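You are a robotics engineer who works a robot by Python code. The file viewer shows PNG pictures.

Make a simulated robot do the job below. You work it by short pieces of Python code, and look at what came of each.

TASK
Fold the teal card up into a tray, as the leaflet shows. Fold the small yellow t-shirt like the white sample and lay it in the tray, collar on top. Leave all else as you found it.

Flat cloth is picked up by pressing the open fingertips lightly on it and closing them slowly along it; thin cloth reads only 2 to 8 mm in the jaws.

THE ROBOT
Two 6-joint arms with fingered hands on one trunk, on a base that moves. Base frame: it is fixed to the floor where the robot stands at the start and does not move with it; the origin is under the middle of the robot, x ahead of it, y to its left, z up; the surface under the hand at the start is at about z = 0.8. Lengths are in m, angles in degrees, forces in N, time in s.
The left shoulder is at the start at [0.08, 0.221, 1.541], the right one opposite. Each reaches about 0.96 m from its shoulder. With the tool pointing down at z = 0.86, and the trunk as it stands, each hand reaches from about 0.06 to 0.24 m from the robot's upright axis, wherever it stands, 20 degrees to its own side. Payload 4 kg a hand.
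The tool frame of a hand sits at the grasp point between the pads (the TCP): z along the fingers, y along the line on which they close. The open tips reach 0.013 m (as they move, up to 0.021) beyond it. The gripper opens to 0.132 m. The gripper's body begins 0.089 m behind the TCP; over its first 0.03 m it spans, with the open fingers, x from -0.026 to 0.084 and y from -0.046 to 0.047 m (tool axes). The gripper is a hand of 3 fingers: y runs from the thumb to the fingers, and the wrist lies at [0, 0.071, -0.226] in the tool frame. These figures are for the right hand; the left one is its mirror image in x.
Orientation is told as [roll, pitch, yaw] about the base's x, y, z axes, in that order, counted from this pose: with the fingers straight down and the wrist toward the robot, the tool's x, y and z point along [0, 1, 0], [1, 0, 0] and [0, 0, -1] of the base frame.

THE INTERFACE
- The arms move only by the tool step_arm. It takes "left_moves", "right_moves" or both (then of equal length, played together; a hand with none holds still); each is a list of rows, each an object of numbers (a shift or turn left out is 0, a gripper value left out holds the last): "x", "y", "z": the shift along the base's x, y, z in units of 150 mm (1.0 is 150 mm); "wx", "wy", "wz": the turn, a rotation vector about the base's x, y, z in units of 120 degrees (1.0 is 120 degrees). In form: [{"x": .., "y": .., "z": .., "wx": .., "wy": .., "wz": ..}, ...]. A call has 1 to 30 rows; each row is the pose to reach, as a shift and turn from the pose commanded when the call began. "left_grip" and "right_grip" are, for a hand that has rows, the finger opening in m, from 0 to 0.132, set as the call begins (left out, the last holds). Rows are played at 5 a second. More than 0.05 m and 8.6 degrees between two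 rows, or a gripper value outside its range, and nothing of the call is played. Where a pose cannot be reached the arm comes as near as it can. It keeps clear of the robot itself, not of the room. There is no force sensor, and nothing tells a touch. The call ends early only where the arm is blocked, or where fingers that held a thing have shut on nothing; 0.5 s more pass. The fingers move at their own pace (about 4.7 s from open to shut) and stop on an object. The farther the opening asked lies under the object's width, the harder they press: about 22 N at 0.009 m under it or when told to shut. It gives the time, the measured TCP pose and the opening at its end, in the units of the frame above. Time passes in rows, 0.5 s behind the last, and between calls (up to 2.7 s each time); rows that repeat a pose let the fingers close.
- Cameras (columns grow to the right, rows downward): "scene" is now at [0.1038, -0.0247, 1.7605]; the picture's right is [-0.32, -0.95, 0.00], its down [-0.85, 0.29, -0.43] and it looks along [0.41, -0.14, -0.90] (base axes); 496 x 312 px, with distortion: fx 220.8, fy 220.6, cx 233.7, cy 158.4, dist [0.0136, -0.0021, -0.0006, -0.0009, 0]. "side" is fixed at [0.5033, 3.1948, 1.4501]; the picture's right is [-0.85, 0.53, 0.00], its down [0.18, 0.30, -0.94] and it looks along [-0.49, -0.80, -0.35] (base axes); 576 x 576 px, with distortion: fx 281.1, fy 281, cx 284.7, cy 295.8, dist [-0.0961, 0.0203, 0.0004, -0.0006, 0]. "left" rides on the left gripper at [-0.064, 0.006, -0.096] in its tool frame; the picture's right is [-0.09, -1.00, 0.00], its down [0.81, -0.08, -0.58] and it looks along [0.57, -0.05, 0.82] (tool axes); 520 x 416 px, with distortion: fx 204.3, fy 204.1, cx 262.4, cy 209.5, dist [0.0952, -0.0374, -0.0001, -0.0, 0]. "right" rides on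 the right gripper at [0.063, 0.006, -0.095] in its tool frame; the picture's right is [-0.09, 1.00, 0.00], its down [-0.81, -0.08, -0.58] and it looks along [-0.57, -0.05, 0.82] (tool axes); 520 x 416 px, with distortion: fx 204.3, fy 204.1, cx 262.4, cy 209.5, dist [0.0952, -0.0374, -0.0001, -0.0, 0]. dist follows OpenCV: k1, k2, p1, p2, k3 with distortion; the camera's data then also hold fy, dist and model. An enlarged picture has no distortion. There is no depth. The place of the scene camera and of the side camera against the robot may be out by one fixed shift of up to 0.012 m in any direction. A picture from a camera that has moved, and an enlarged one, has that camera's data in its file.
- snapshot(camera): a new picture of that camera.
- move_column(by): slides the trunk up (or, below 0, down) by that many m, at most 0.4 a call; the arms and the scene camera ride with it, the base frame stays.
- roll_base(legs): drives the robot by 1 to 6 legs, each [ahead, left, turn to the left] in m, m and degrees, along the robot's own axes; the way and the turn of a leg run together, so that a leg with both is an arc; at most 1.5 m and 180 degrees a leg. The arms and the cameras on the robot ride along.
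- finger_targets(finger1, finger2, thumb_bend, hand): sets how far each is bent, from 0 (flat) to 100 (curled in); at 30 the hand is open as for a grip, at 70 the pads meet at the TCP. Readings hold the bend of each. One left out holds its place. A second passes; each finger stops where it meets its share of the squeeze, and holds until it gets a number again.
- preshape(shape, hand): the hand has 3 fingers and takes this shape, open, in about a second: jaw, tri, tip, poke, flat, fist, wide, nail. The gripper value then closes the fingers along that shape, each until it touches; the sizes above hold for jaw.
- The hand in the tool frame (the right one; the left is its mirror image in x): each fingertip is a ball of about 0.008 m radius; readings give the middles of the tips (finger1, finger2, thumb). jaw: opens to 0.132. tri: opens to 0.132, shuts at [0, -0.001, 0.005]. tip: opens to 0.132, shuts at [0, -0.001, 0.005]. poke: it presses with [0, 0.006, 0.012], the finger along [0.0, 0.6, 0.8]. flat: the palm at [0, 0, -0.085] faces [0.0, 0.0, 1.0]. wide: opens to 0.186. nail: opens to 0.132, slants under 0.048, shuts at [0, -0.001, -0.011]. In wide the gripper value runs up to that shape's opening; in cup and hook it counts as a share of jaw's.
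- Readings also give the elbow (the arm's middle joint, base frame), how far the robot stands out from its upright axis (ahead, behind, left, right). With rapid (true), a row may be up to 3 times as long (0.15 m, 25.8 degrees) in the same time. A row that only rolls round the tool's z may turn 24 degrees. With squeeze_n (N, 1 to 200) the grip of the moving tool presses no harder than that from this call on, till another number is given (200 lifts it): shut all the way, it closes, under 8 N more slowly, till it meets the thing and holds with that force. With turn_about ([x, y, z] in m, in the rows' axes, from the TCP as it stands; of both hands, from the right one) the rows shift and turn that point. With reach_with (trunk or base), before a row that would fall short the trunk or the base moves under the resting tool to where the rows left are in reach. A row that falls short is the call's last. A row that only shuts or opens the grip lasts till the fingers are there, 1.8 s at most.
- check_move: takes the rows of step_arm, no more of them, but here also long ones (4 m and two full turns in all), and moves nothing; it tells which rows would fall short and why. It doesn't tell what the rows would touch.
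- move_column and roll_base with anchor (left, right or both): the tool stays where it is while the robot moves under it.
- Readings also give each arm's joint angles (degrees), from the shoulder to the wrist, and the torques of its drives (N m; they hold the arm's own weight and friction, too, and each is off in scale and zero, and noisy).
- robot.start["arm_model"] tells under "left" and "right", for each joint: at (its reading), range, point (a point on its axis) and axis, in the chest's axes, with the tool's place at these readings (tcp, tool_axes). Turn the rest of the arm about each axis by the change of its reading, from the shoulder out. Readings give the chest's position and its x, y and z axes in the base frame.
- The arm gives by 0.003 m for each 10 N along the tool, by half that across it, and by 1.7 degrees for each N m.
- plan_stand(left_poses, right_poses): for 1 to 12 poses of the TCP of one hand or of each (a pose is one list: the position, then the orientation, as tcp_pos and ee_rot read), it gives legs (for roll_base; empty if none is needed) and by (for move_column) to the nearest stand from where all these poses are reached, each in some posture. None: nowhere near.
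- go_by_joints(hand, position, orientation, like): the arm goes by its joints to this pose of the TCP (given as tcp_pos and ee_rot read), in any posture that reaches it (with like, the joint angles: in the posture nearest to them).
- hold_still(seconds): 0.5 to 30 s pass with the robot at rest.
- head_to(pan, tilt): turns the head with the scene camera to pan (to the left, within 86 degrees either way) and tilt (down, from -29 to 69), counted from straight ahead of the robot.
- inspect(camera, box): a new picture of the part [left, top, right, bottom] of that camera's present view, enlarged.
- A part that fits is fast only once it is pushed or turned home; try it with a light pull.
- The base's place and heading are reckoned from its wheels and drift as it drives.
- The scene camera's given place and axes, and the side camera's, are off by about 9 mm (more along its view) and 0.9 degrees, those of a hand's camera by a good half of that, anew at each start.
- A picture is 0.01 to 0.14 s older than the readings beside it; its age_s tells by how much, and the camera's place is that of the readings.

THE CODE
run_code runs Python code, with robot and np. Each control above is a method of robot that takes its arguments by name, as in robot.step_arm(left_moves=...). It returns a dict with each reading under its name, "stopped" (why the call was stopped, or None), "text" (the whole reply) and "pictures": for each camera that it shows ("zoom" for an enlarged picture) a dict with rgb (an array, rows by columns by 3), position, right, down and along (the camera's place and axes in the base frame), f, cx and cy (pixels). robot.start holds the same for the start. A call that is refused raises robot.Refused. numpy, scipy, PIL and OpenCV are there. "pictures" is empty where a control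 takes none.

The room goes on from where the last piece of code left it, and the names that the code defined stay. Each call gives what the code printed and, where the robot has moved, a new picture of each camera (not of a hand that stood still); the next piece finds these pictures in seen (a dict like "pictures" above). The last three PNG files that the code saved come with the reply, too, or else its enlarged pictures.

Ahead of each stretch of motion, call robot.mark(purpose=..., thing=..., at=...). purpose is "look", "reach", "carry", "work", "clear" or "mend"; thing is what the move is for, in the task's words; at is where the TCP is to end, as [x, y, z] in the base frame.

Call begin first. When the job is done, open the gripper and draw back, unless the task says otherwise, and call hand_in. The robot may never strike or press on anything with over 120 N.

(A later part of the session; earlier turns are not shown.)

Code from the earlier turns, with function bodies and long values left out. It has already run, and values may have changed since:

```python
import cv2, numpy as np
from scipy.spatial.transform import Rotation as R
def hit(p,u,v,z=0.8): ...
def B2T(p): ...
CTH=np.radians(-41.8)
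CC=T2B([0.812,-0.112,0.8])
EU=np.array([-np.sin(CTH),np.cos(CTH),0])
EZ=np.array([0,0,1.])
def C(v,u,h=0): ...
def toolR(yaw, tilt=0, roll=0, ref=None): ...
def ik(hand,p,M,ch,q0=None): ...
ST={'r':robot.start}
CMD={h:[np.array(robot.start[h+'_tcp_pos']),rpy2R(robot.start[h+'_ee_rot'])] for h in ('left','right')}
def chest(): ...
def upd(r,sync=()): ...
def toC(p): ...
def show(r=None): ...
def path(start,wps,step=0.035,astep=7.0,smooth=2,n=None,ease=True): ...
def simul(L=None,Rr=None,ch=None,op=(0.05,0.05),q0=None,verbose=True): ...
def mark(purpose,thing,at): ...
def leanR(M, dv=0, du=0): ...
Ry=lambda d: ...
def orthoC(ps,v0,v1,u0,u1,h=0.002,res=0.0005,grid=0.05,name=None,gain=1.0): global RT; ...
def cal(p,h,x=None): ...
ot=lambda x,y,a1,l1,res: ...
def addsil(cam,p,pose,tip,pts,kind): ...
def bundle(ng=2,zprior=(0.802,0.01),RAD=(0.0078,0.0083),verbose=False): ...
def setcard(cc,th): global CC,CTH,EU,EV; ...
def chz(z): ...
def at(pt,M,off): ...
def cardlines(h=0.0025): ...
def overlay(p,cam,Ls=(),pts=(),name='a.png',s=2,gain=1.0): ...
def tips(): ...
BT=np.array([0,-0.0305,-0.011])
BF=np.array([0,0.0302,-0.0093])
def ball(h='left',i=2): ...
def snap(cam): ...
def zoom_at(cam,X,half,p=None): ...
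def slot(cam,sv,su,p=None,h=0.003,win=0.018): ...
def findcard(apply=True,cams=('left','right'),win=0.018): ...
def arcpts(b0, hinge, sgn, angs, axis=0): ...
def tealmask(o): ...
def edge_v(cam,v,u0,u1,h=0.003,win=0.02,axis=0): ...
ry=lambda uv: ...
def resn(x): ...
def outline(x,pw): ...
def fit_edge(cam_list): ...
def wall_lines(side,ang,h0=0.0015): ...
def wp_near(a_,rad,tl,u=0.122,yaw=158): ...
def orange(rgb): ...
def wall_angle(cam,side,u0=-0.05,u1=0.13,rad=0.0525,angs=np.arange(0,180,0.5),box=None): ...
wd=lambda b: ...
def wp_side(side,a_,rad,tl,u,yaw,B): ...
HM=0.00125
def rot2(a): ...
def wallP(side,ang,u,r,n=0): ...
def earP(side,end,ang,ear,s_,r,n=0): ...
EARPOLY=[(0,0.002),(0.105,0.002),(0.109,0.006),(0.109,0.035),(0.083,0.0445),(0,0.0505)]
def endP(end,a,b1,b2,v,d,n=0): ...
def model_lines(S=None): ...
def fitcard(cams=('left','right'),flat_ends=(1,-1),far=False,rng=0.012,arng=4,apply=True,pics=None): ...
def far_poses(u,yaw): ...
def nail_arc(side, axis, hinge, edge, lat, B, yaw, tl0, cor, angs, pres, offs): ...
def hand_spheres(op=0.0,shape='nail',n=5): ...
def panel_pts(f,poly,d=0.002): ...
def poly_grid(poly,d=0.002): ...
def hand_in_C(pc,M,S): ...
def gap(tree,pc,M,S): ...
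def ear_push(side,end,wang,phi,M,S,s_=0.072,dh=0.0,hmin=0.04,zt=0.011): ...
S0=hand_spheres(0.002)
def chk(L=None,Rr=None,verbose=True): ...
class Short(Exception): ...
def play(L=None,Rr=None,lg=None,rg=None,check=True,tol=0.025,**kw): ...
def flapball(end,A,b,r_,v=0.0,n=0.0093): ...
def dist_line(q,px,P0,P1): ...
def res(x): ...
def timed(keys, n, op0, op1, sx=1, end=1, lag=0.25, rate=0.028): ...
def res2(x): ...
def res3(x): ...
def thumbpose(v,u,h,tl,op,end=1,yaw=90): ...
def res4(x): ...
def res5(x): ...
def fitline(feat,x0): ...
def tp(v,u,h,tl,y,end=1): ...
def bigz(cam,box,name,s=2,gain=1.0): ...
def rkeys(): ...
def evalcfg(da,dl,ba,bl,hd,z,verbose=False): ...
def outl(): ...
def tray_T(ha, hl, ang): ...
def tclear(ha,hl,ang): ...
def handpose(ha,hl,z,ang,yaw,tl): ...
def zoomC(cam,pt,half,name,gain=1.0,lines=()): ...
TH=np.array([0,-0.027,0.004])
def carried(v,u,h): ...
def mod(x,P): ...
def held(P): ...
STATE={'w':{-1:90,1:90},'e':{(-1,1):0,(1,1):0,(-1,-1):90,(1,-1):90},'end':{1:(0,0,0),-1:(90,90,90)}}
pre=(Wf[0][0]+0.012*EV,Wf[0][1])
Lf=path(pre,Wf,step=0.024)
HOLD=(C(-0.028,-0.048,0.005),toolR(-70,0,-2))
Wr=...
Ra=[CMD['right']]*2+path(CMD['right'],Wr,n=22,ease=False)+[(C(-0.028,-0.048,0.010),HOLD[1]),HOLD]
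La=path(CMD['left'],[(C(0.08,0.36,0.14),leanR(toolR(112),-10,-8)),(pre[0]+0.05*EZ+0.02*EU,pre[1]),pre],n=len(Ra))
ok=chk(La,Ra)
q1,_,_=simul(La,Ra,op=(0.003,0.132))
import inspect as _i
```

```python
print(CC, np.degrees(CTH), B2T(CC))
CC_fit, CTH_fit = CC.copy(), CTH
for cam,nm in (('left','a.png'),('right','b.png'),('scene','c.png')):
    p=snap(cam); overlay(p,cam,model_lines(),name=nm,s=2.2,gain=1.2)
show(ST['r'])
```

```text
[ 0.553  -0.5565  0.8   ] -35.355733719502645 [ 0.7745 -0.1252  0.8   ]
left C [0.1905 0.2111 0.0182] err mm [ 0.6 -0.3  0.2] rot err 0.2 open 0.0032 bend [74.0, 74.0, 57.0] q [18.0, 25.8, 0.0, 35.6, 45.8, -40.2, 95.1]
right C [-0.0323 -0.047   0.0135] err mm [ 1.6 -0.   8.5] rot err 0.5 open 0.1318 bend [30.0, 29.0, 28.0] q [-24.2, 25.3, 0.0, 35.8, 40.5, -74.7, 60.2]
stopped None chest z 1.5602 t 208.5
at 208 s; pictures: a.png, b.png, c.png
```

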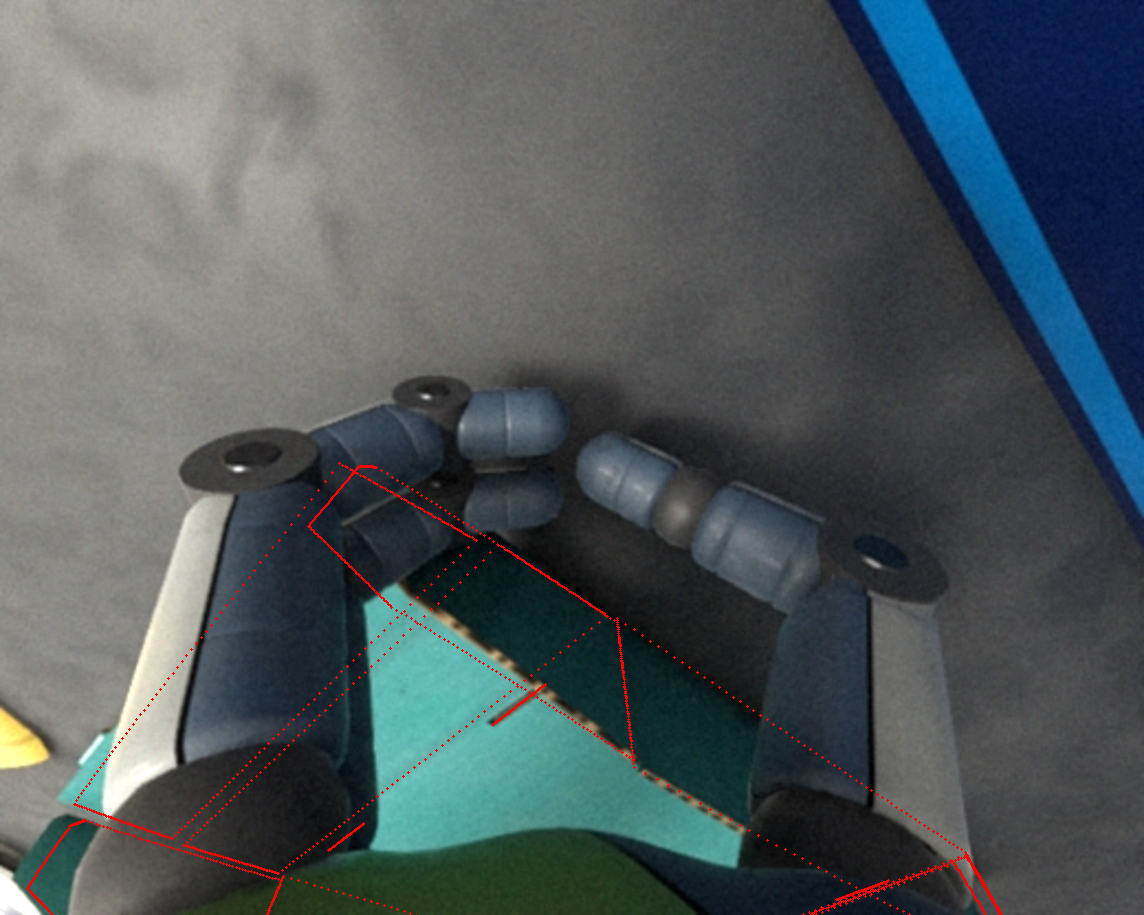

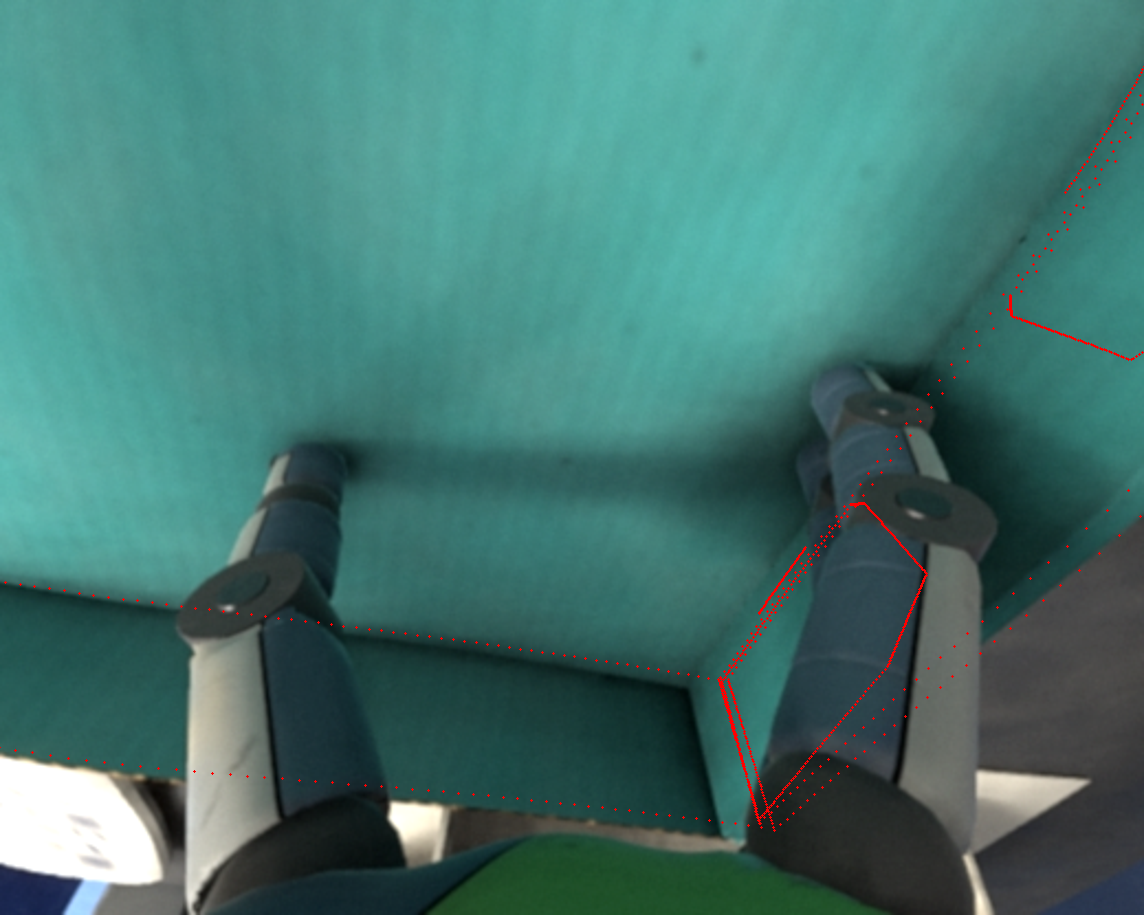

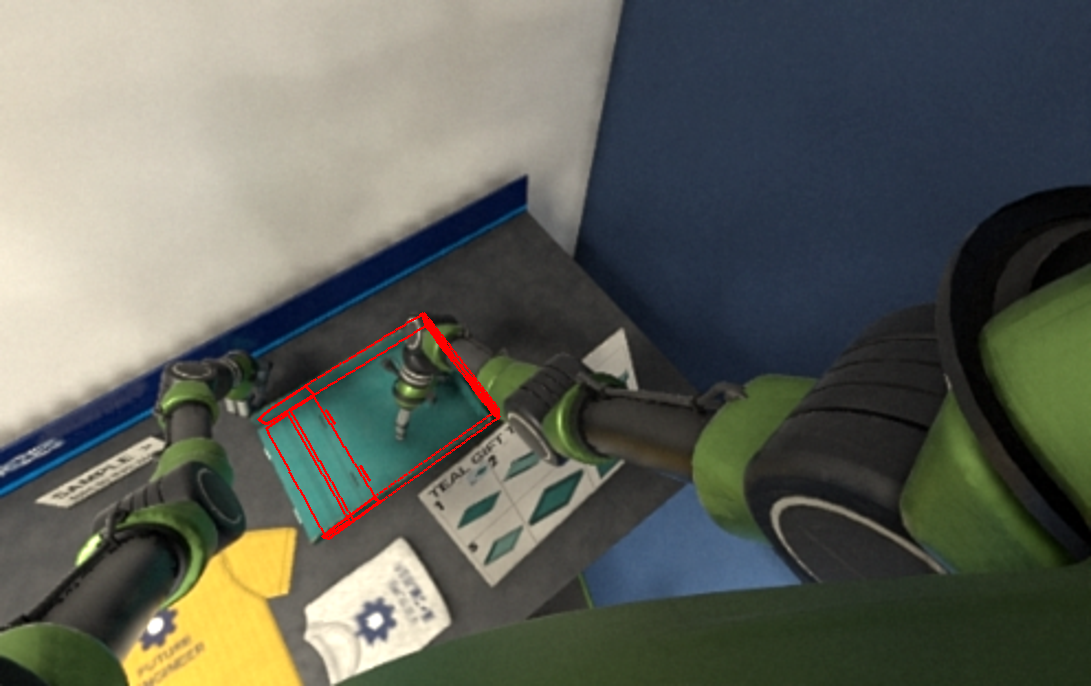

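```python
qr=cal(snap('right'),'right'); ql=cal(snap('left'),'left')
def hc(q,u,v,h,s=2.2): return toC(hit(q,(u)/s-0.5,(v)/s-0.5,0.8+h)).round(4)
print('corner floor',hc(qr,690,687,0.003)); print('near floor',hc(qr,0,584,0.003),hc(qr,170,606,0.003),hc(qr,345,632,0.003))
print('near top',hc(qr,0,757,0.054),hc(qr,180,778,0.054),hc(qr,440,805,0.054),hc(qr,718,835,0.054))
print('closed floor',hc(qr,1020,243,0.003),hc(qr,920,372,0.003),hc(qr,1140,80,0.003))
print('far top',hc(ql,402,583,0.054),hc(ql,745,830,0.054),hc(ql,560,698,0.054))
print('far bottom',hc(ql,490,535,0.0),hc(ql,615,618,0.0),hc(ql,757,716,0.0))
print('flap corner',hc(ql,57,798,0.003))
```

```text
corner floor [-0.1444 -0.1289  0.003 ]
near floor [-0.1376  0.1361  0.003 ] [-0.1365  0.081   0.003 ] [-0.1396  0.0203  0.003 ]
near top [-0.1443  0.0946  0.054 ] [-0.1429  0.0451  0.054 ] [-0.1472 -0.0308  0.054 ] [-0.1479 -0.1287  0.054 ]
closed floor [ 0.0437 -0.1346  0.003 ] [ 0.0114 -0.133   0.003 ] [ 0.0761 -0.1373  0.003 ]
far top [0.1555 0.2285 0.054 ] [0.138  0.0901 0.054 ] [0.148  0.1775 0.054 ]
far bottom [0.1376 0.2026 0.    ] [0.1373 0.1406 0.    ] [0.1362 0.049  0.    ]
flap corner [-0.1258  0.2625  0.003 ]
at 208 s; pictures: none, as the robot has not moved
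```

```python
setcard(C(-0.0045,0.003),CTH+np.radians(-1.5))
print(B2T(CC),np.degrees(CTH))
for p,M in Lf: print(toC(p).round(3))
mark('work','teal card: far-left ear',Lf[-1][0])
r=play(Lf)
for cam,nm in (('left','a.png'),('right','b.png')):
    p=snap(cam); overlay(p,cam,[],name=nm,s=2,gain=1.2)
zoomC('scene',C(0.05,0.13,0.03),50,'c.png',1.3)
```

```text
[ 0.7699 -0.1222  0.8   ] -36.855733719502645
[0.175 0.213 0.018]
[0.16  0.214 0.018]
[0.141 0.215 0.018]
[0.121 0.213 0.018]
[0.101 0.206 0.018]
[0.082 0.194 0.018]
[0.067 0.178 0.018]
[0.06  0.158 0.018]
[0.059 0.138 0.018]
[0.063 0.12  0.018]
[0.07  0.106 0.018]
[0.076 0.094 0.018]
left C [0.0762 0.0932 0.0183] err mm [ 0.5 -0.7  0.3] rot err 0.4 open 0.0032 bend [74.0, 74.0, 57.0] q [5.9, 13.5, 0.0, 55.1, 43.5, -62.7, 88.2]
right C [-0.0264 -0.0509  0.0136] err mm [ 1.7 -0.1  8.6] rot err 0.5 open 0.1318 bend [30.0, 29.0, 29.0] q [-24.1, 25.3, 0.0, 35.8, 40.5, -74.7, 60.0]
stopped None chest z 1.5602 t 211.5
at 211 s; pictures: scene, left, side, a.png, b.png, c.png
```

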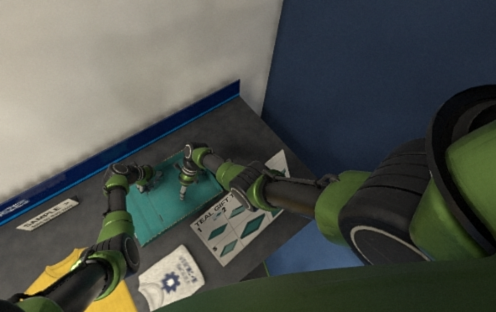

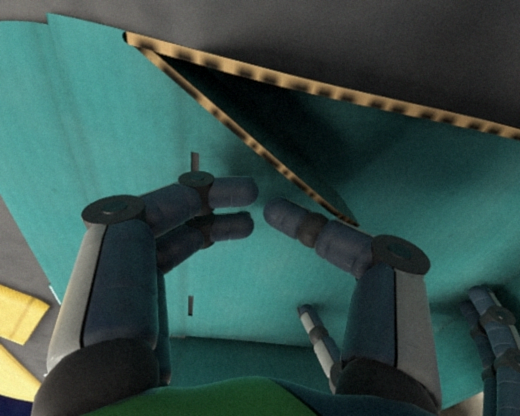

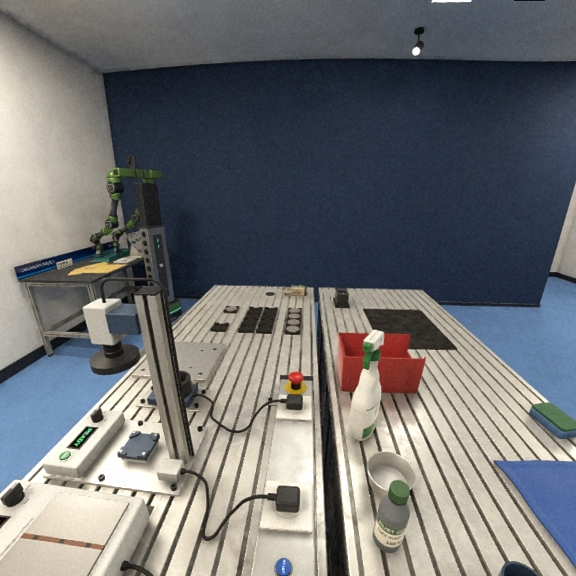

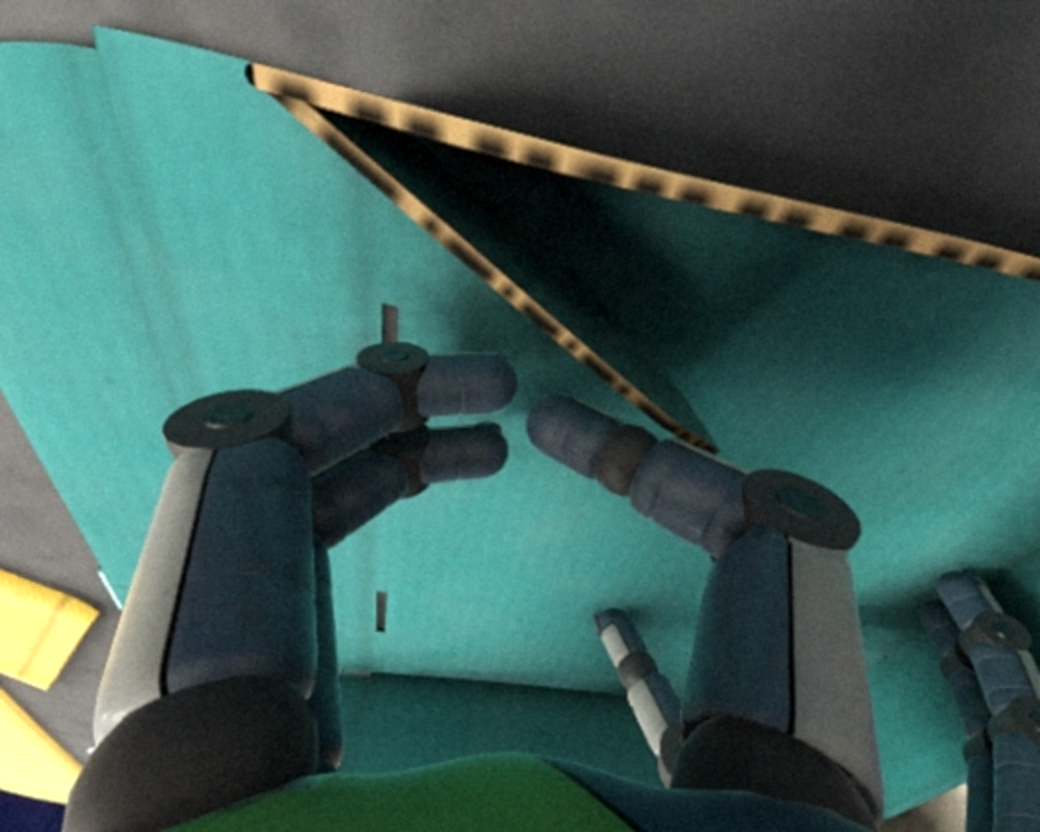

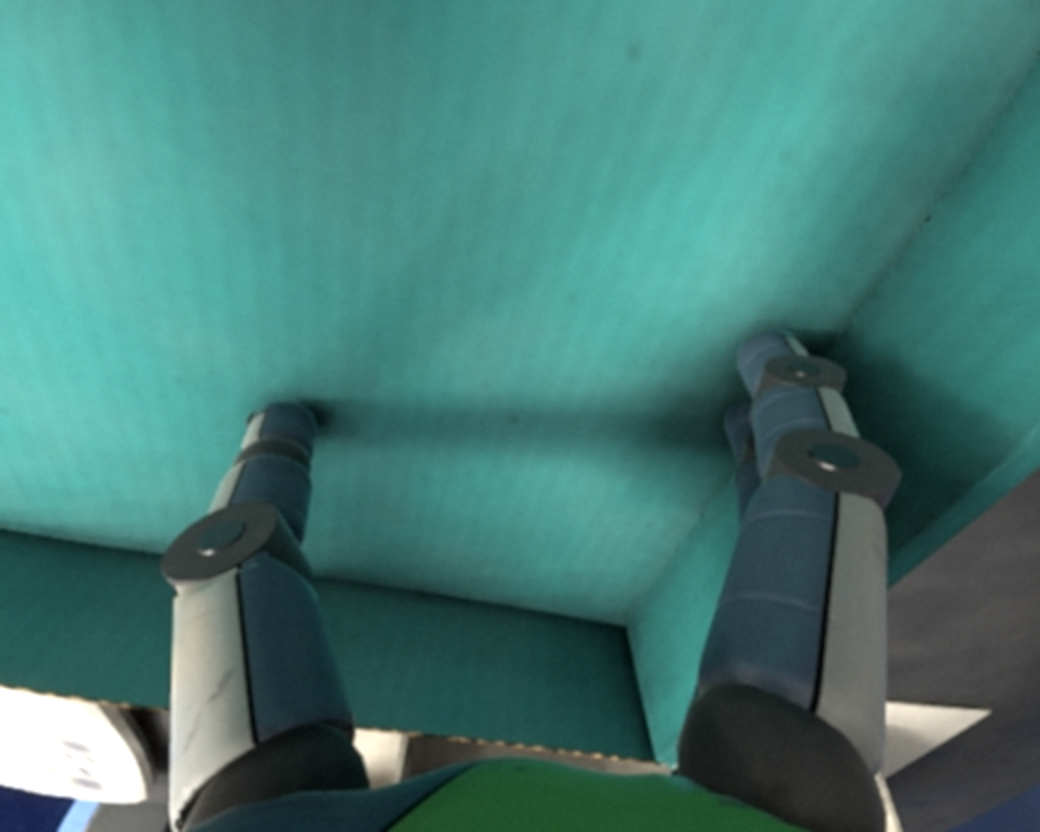

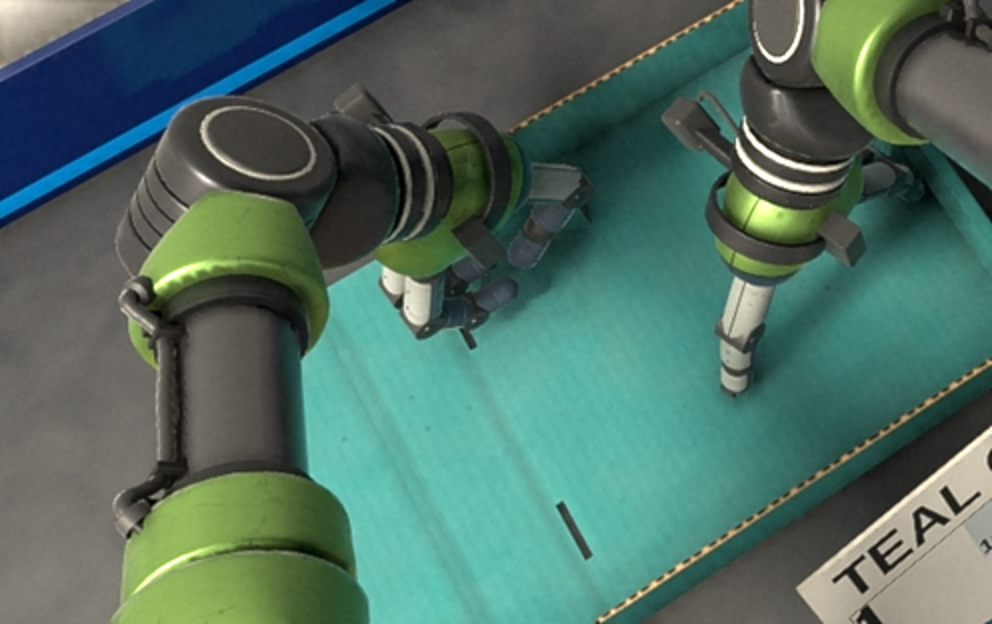

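```python
ql=cal(snap('left'),'left')
print('slot far end',hc(ql,389,304,0.003,2),'slot near',hc(ql,381,592,0.003,2),hc(ql,381,632,0.003,2))
print('ear top',hc(ql,290,102,0.052,2),hc(ql,500,283,0.052,2),hc(ql,680,428,0.052,2))
print('wall top',hc(ql,255,77,0.054,2),hc(ql,1030,268,0.054,2))
fitcard(('left',),(1,),0.008,2.0,apply=False)
overlay(snap('left'),'left',model_lines(),name='a.png',s=2)
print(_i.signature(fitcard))
```

```text
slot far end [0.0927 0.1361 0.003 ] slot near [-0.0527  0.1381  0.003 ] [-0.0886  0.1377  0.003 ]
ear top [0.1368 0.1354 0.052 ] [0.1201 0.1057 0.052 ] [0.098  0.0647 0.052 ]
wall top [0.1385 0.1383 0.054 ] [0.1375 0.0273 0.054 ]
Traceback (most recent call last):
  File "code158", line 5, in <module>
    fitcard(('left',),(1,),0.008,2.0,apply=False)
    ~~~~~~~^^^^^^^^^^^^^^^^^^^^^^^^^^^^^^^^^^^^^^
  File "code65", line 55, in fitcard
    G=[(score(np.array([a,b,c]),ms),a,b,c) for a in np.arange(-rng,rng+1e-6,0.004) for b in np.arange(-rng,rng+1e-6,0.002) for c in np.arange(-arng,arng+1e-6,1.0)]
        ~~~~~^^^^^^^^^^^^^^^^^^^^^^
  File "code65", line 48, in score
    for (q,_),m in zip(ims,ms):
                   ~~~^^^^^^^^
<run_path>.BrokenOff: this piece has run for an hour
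at 211 s; pictures: 754_zoom.png, 755_zoom.png, 756_zoom.png
```

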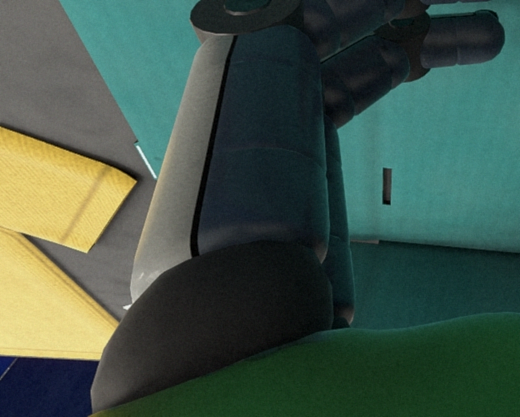

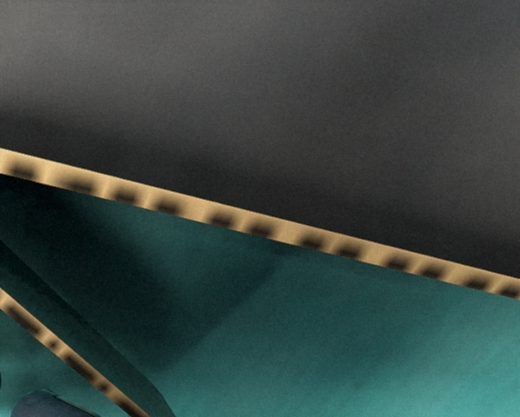

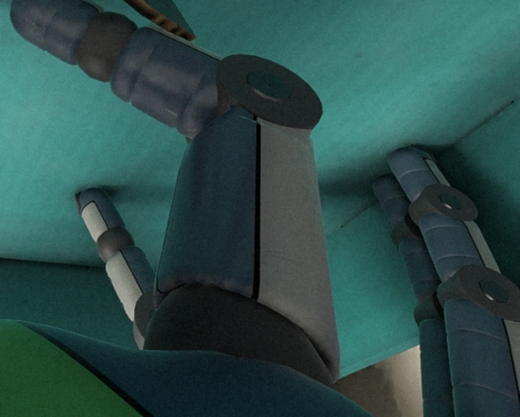

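```python
print(B2T(CC),np.degrees(CTH))
```

```text
(cams=('left', 'right'), flat_ends=(1, -1), far=False, rng=0.012, arng=4, apply=True, pics=None)
[ 0.7699 -0.1222  0.8   ] -36.855733719502645
at 211 s; pictures: none, as the robot has not moved
```

```python
setcard(C(0.0005,0.0),CTH+np.radians(-0.6))
STATE['e'][(1,1)]=77
def nearplan(yaws,roll):
    W=[]
    for phi,yw in zip([0,30,60,90,120,147],yaws):
        M=toolR(yw,0,roll); p,n=ear_push(-1,1,89,phi,M,S0,hmin=0.029)
        W.append((C(*p),M))
    return W
for yaws,roll in (([70,70,72,76,80,85],0),([80,80,80,82,85,88],-10),([90]*6,0),([90]*6,-20)):
    W=nearplan(yaws,roll); print(yaws,roll,[toC(p).round(3).tolist() for p,M in W])
    p0=toC(W[0][0])
    pre=(C(p0[0]-0.012,p0[1],p0[2]),W[0][1])
    La=path(CMD['left'],[(C(0.035,0.11,0.022),toolR(93)),(C(-0.03,0.15,0.06),toolR(90,0,roll*0.3)),(C(-0.10,0.19,0.088),toolR((yaws[0]+90)/2,0,roll*0.6)),(C(p0[0]-0.014,p0[1],0.085),W[0][1]),pre])
    Lb=path(pre,W,step=0.024)
    simul(La+Lb,None,op=(0.01,0.132)); print(chk(La,None,False), len(La),len(Lb))
    print(chk([La[-1]]+Lb,None,False))
```

```text
[70, 70, 72, 76, 80, 85] 0 [[-0.17, 0.213, 0.018], [-0.119, 0.213, 0.018], [-0.092, 0.203, 0.018], [-0.067, 0.178, 0.019], [-0.059, 0.136, 0.018], [-0.079, 0.094, 0.018]]
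n 24 bad [] {'l-leaf': (0.127, 'fore2', 23), 'l-board': (0.141, 'cam', 0), 'arms': (0.018, 't/t', 23)} maxjump {'left': 7} end q {'left': array([  1.,  -8.,  80.,  42., -70.,  86.]), 'right': array([-24.,  25.,  36.,  40., -75.,  60.])}
True 13 11
True
[80, 80, 80, 82, 85, 88] -10 [[-0.171, 0.213, 0.018], [-0.125, 0.216, 0.018], [-0.095, 0.208, 0.018], [-0.067, 0.18, 0.019], [-0.061, 0.132, 0.018], [-0.083, 0.091, 0.018]]
n 24 bad [] {'l-leaf': (0.126, 'fore', 23), 'l-board': (0.141, 'cam', 0), 'arms': (0.011, 't/t', 23)} maxjump {'left': 6} end q {'left': array([  2.,  -3.,  75.,  43., -76.,  94.]), 'right': array([-24.,  25.,  36.,  40., -75.,  60.])}
True 13 11
True
[90, 90, 90, 90, 90, 90] 0 [[-0.161, 0.213, 0.018], [-0.125, 0.216, 0.018], [-0.094, 0.207, 0.018], [-0.067, 0.179, 0.019], [-0.06, 0.134, 0.018], [-0.08, 0.093, 0.018]]
n 23 bad [] {'l-leaf': (0.125, 'fore2', 22), 'l-board': (0.142, 'cam', 0), 'arms': (0.015, 't/t', 22)} maxjump {'left': 7} end q {'left': array([  1.,  -9.,  82.,  42., -66.,  90.]), 'right': array([-24.,  25.,  36.,  40., -75.,  60.])}
False 12 11
True
[90, 90, 90, 90, 90, 90] -20 [[-0.171, 0.213, 0.018], [-0.135, 0.222, 0.018], [-0.098, 0.213, 0.018], [-0.067, 0.18, 0.019], [-0.064, 0.127, 0.018], [-0.087, 0.089, 0.018]]
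n 25 bad [] {'l-leaf': (0.128, 'elb', 24), 'l-board': (0.141, 'cam', 0), 'arms': (0.007, 't/t', 24)} maxjump {'left': 6} end q {'left': array([  3.,   2.,  67.,  44., -81.,  99.]), 'right': array([-24.,  25.,  36.,  40., -75.,  60.])}
True 13 12
True
at 211 s; pictures: scene, side
```

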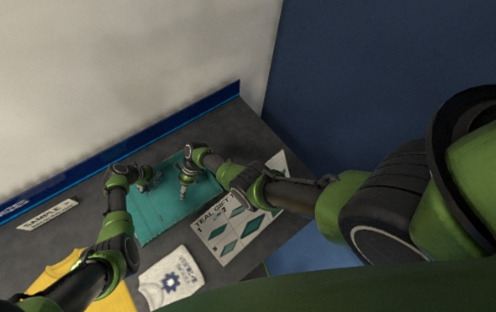

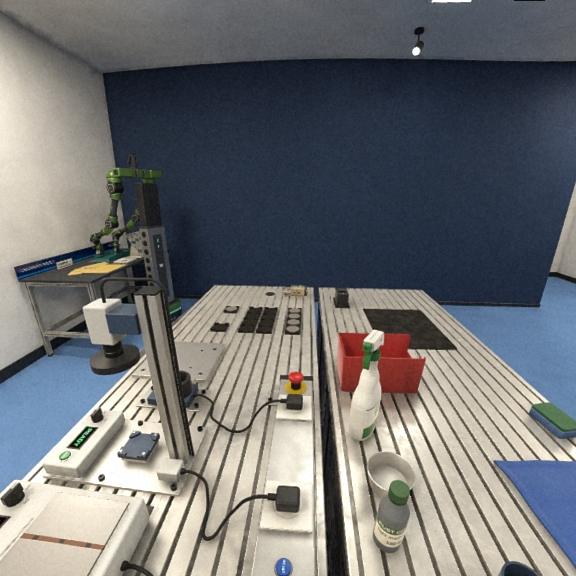

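```python
yaws,roll=[70,70,72,76,80,85],0
W=nearplan(yaws,roll); p0=toC(W[0][0]); pre=(C(p0[0]-0.012,p0[1],p0[2]),W[0][1])
La=path(CMD['left'],[(C(0.03,0.105,0.022),toolR(93)),(C(-0.03,0.145,0.055),toolR(88)),(C(-0.10,0.19,0.08),toolR(78)),(C(p0[0]-0.014,p0[1],0.08),W[0][1]),pre])
print([toC(p).round(3).tolist() for p,M in La])
mark('reach','teal card: near-left ear',pre[0])
r=play(La)
overlay(snap('left'),'left',model_lines(),name='a.png',s=2,gain=1.2)
zoomC('scene',C(-0.03,0.15,0.03),50,'c.png',1.3)
```

```text
[[0.054, 0.099, 0.02], [0.031, 0.107, 0.024], [0.008, 0.12, 0.034], [-0.016, 0.136, 0.047], [-0.042, 0.153, 0.059], [-0.069, 0.17, 0.069], [-0.099, 0.186, 0.076], [-0.13, 0.198, 0.08], [-0.159, 0.206, 0.078], [-0.18, 0.212, 0.063], [-0.183, 0.213, 0.039], [-0.182, 0.213, 0.018]]
left C [-0.1816  0.2121  0.0185] err mm [ 0.4 -0.7  0.5] rot err 0.2 open 0.0042 bend [74.0, 74.0, 56.0] q [27.0, -21.9, 0.0, 91.6, 33.4, -92.5, 53.6]
right C [-0.0263 -0.0512  0.0137] err mm [ 1.8 -0.2  8.7] rot err 0.3 open 0.1318 bend [29.0, 29.0, 30.0] q [-24.1, 25.4, 0.0, 35.6, 40.6, -74.6, 59.8]
stopped None chest z 1.5602 t 214.6
at 215 s; pictures: scene, left, side, a.png, c.png
```

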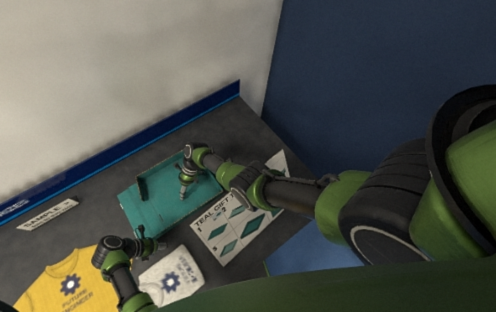

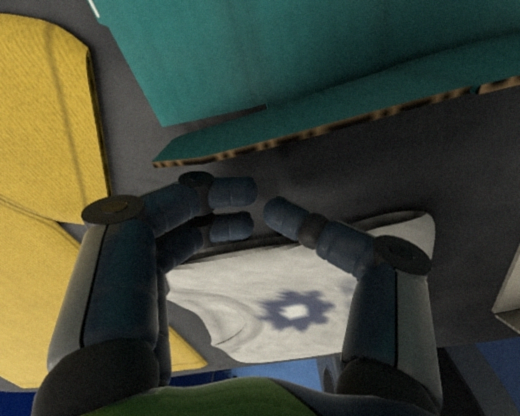

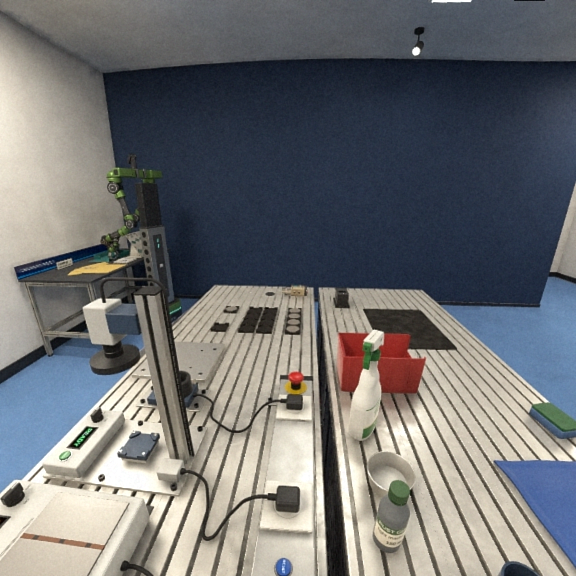

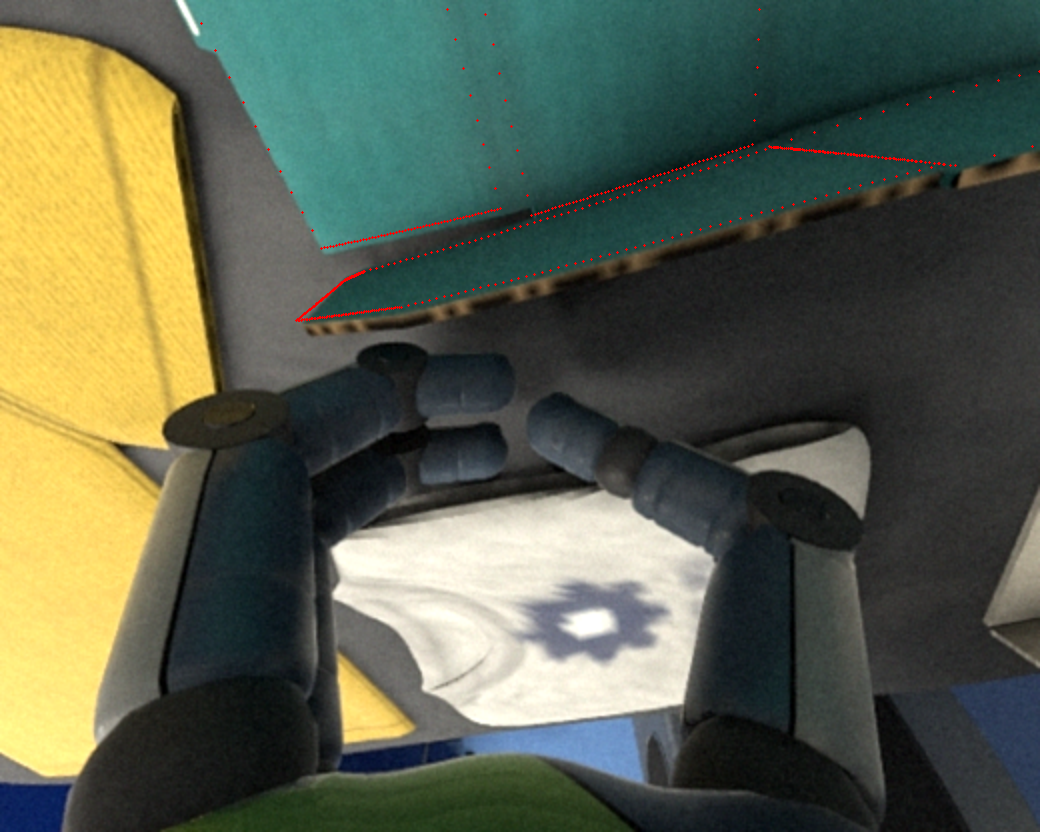

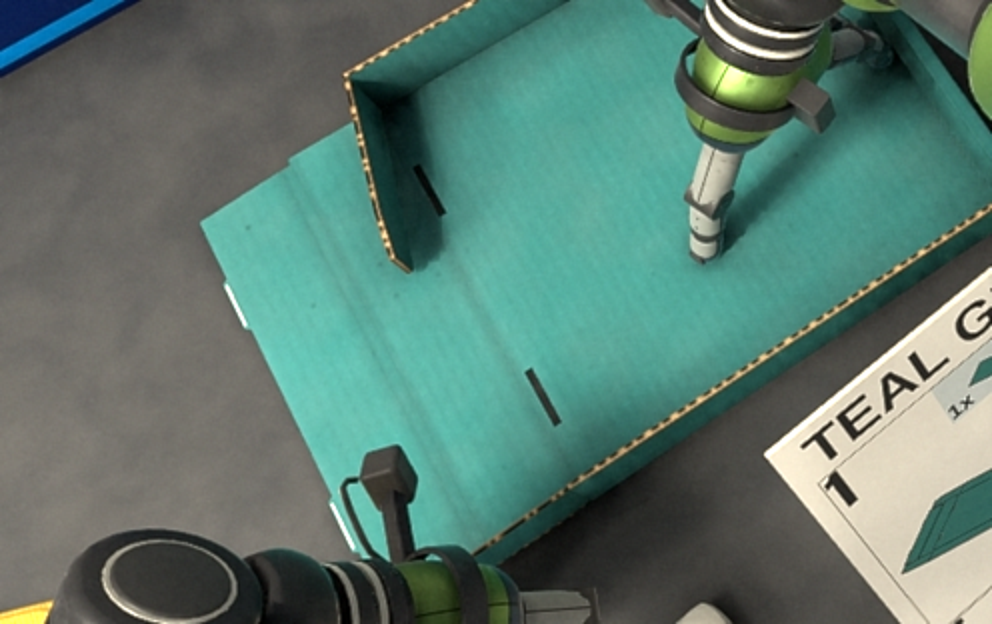

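```python
Lb=path(CMD['left'],W,step=0.024)
mark('work','teal card: near-left ear',Lb[-1][0])
r=play(Lb)
overlay(snap('left'),'left',model_lines(),name='a.png',s=2,gain=1.2)
zoomC('scene',C(-0.03,0.15,0.03),50,'c.png',1.3)
```

```text
left C [-0.0781  0.0934  0.0189] err mm [ 0.7 -0.7  0.9] rot err 0.2 open 0.0032 bend [74.0, 74.0, 57.0] q [1.3, -8.6, 0.0, 81.0, 42.3, -70.5, 85.9]
right C [-0.0262 -0.0512  0.0139] err mm [ 1.9 -0.1  8.9] rot err 0.4 open 0.1318 bend [30.0, 29.0, 28.0] q [-24.1, 25.5, 0.0, 35.6, 40.5, -74.7, 60.0]
stopped None chest z 1.5602 t 217.6
at 218 s; pictures: scene, left, side, a.png, c.png
```

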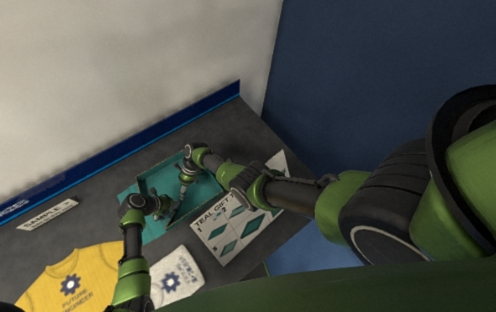

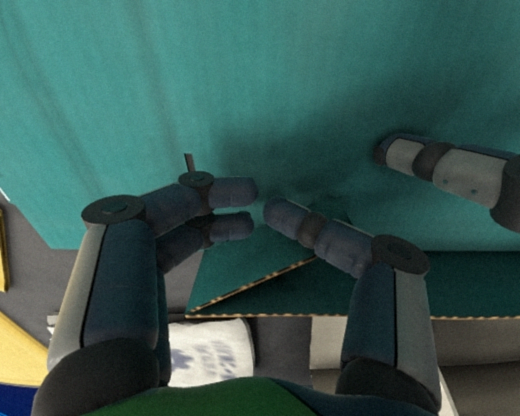

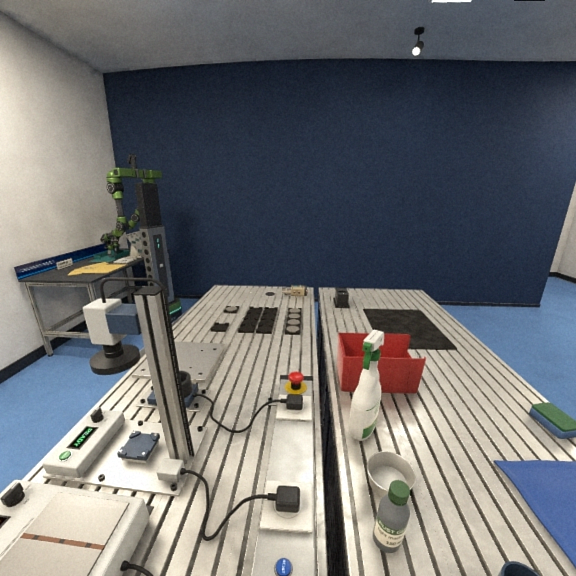

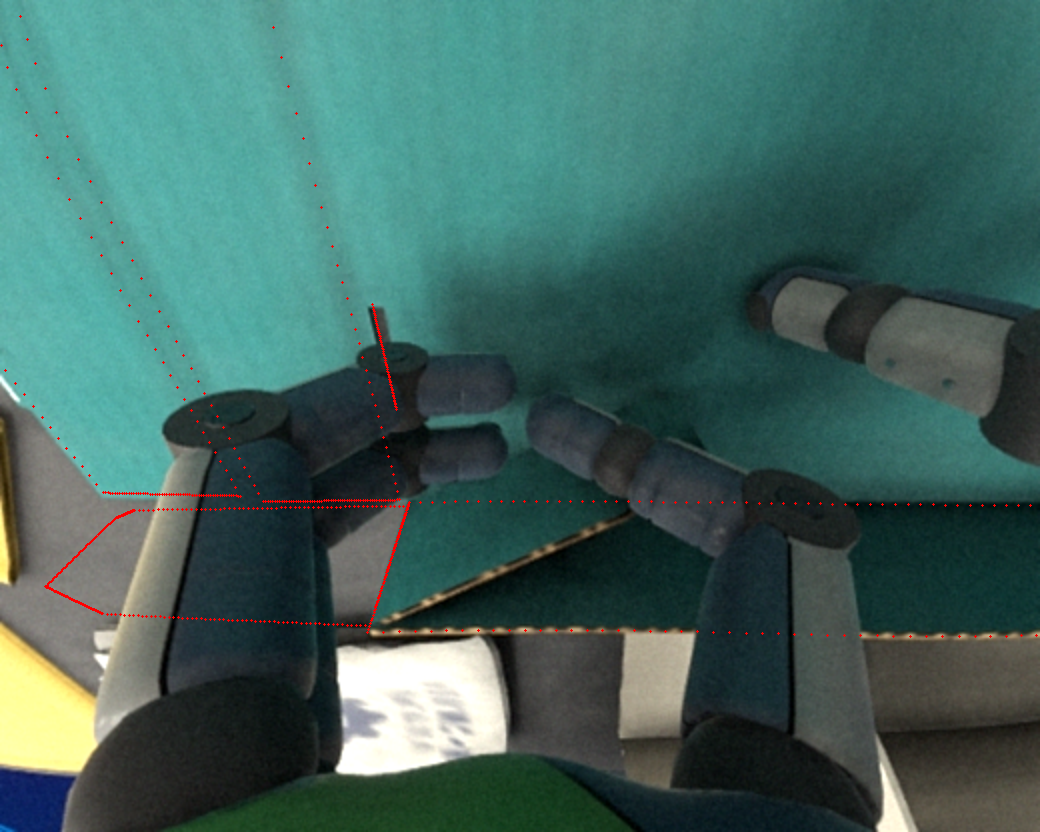

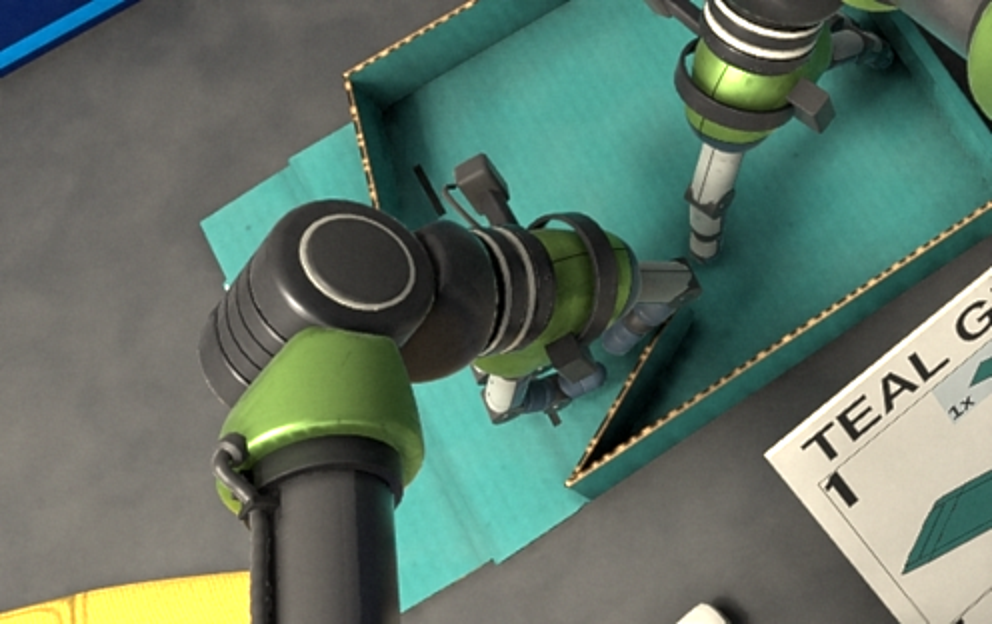

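```python
STATE['e'][(-1,1)]=77
print(BF,BT,TH, globals().get('LAT'))
LAT=0.012
M12=toolR(90,12)
P0=at(C(LAT,0.268,0.022),M12,BF); P1=at(C(LAT,0.266,0.005),M12,BF); P2=at(C(LAT,0.251,0.005),M12,BF)
print([toC(p[0]).round(4) for p in (P0,P1,P2)])
La=path(CMD['left'],[(C(-0.04,0.105,0.02),toolR(88)),(C(-0.005,0.14,0.022),toolR(90,4)),P0])
arc=nail_arc(1,1,0.2015,0.2546,LAT,BF,90,12,0.55,[3,9,17,26,35,44,52],[.01,.01,.01,.01,.009,.008,.007],(0.0055,0.0065))
print([toC(p[0]).round(4).tolist() for p in arc])
keys=[(0,-.009,.2036,.0275,95,36),(3,-.010,.191,.020,100,45),(6,-.011,.181,.030,106,54),(9,-.012,.168,.041,113,63),(13,-.012,.152,.046,121,73)]
Lt=timed(keys,13,0.132,0.068)
Lth=[thumbpose(0,.117,.089,34,.044),thumbpose(0,.119,.083,37,.044),thumbpose(0,.115,.070,36,.044),thumbpose(0,.114,.061,31,.044)]
q,_,_=simul(La+[P1,P2]+arc,None,op=(0.044,0.132))
q,_,_=simul(Lt,None,op=(0.1,0.132),q0=q)
q,_,_=simul(Lth,None,op=(0.044,0.132),q0=q)
print([toC(p[0]).round(3).tolist() for p in Lt])
```

```text
[ 0.      0.0302 -0.0093] [ 0.     -0.0305 -0.011 ] [ 0.    -0.027  0.004] 0.012
[array([0.012 , 0.2365, 0.0192]), array([0.012 , 0.2345, 0.0022]), array([0.012 , 0.2195, 0.0022])]
[[0.012, 0.2185, 0.0066], [0.012, 0.2178, 0.01], [0.012, 0.2162, 0.0144], [0.012, 0.2135, 0.019], [0.012, 0.2109, 0.0234], [0.012, 0.2073, 0.0273], [0.012, 0.2036, 0.0303]]
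n 16 bad [] {'l-leaf': (0.131, 'fore', 0), 'l-board': (0.181, 'cam', 6), 'arms': (0.008, 't/t', 0)} maxjump {'left': 6} end q {'left': array([ 11.,   2.,  74.,  24., -75.,  89.]), 'right': array([-24.,  26.,  36.,  40., -75.,  60.])}
n 13 bad [('l', 12)] {'l-leaf': (0.201, 'elb', 0), 'l-board': (0.195, 'cam', 0), 'arms': (0.099, 't2/t', 0)} maxjump {'left': 51} end q {'left': array([  41.,   14.,   16.,  107., -107.,   31.]), 'right': array([-24.,  26.,  36.,  40., -75.,  60.])}
n 4 bad [] {'l-leaf': (0.192, 'elb', 3), 'l-board': (0.195, 'cam', 2), 'arms': (0.092, 't2/t', 3)} maxjump {'left': 46} end q {'left': array([ 28.,   6.,  57.,  67., -92.,  61.]), 'right': array([-24.,  26.,  36.,  40., -75.,  60.])}
[[0.008, 0.151, 0.07], [0.009, 0.152, 0.068], [0.009, 0.153, 0.067], [0.009, 0.155, 0.069], [0.009, 0.157, 0.073], [0.008, 0.158, 0.076], [0.007, 0.158, 0.079], [0.006, 0.158, 0.082], [0.005, 0.158, 0.084], [0.004, 0.157, 0.084], [0.004, 0.156, 0.085], [0.003, 0.154, 0.087], [0.002, 0.152, 0.088]]
at 218 s; pictures: none, as the robot has not moved
```

```python
ch=chest()
for tl,u,h,op in ((54,.181,.030,0.095),(63,.168,.041,0.08),(68,.152,.050,0.068),(73,.152,.046,0.068)):
    for yw in (90,100,110,120,130,140):
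        p,M=at(C(-0.012,u,h),toolR(yw,tl),np.array([0.012,op/2+0.008,0.005]))
        q0=np.zeros(len(ST['r']['left_joint angles'])); q0[:]=[25,5,0,50,60,-90,60]
        q,ok=ik('left',p,M,ch,q0); print(tl,yw,ok,np.round(q))
```

```text
54 90 True [  37.   22.    0.   21.   77. -107.   42.]
54 100 True [  39.   12.    0.   39.   85. -102.   50.]
54 110 True [ 40.   5.   0.  48.  91. -95.  53.]
54 120 True [ 40.  -1.   0.  55.  97. -87.  54.]
54 130 True [ 39.  -7.   0.  61. 103. -78.  52.]
54 140 True [ 36. -11.   0.  65. 112. -69.  49.]
63 90 False [  38.   27.    0.    8.   79. -113.   36.]
63 100 False [  40.   26.    0.    7.   85. -108.   33.]
63 110 True [  41.   10.    0.   33.   95. -103.   45.]
63 120 True [ 42.   2.   0.  44. 102. -96.  47.]
63 130 True [ 41.  -4.   0.  52. 110. -88.  45.]
63 140 True [ 38.  -9.   0.  57. 119. -79.  41.]
68 90 False [  37.   27.    0.    8.   84. -115.   37.]
68 100 False [  39.   15.    0.   27.   93. -112.   45.]
68 110 True [  40.   17.    0.   18.   97. -107.   36.]
68 120 True [  41.    5.    0.   37.  106. -100.   42.]
68 130 True [ 39.  -2.   0.  46. 114. -92.  41.]
68 140 True [ 36.  -8.   0.  51. 125. -83.  37.]
73 90 False [  38.   28.    0.    3.   85. -115.   35.]
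73 100 False [  40.   26.    0.    2.   90. -115.   31.]
73 110 False [  41.   12.    0.   27.  102. -111.   42.]
73 120 False [  42.   19.    0.    7.  104. -108.   27.]
73 130 True [  40.    5.    0.   30.  116. -100.   33.]
73 140 True [ 37.  -3.   0.  39. 127. -93.  31.]
at 218 s; pictures: none, as the robot has not moved
```

```python
print(EARPOLY); print(HM)
z=zoomC('scene',C(0.09,0.15,0.03),20,'a.png',1.6)
S=dict(STATE); S['e']=dict(STATE['e']); S['e'][(1,1)]=79
overlay(z,'scene',model_lines(S),name='b.png',s=2,gain=1.6)
bigz('left',[170,200,370,360],'c.png',2,1.8)
```

```text
[(0, 0.002), (0.105, 0.002), (0.109, 0.006), (0.109, 0.035), (0.083, 0.0445), (0, 0.0505)]
0.00125
at 218 s; pictures: a.png, b.png, c.png
```

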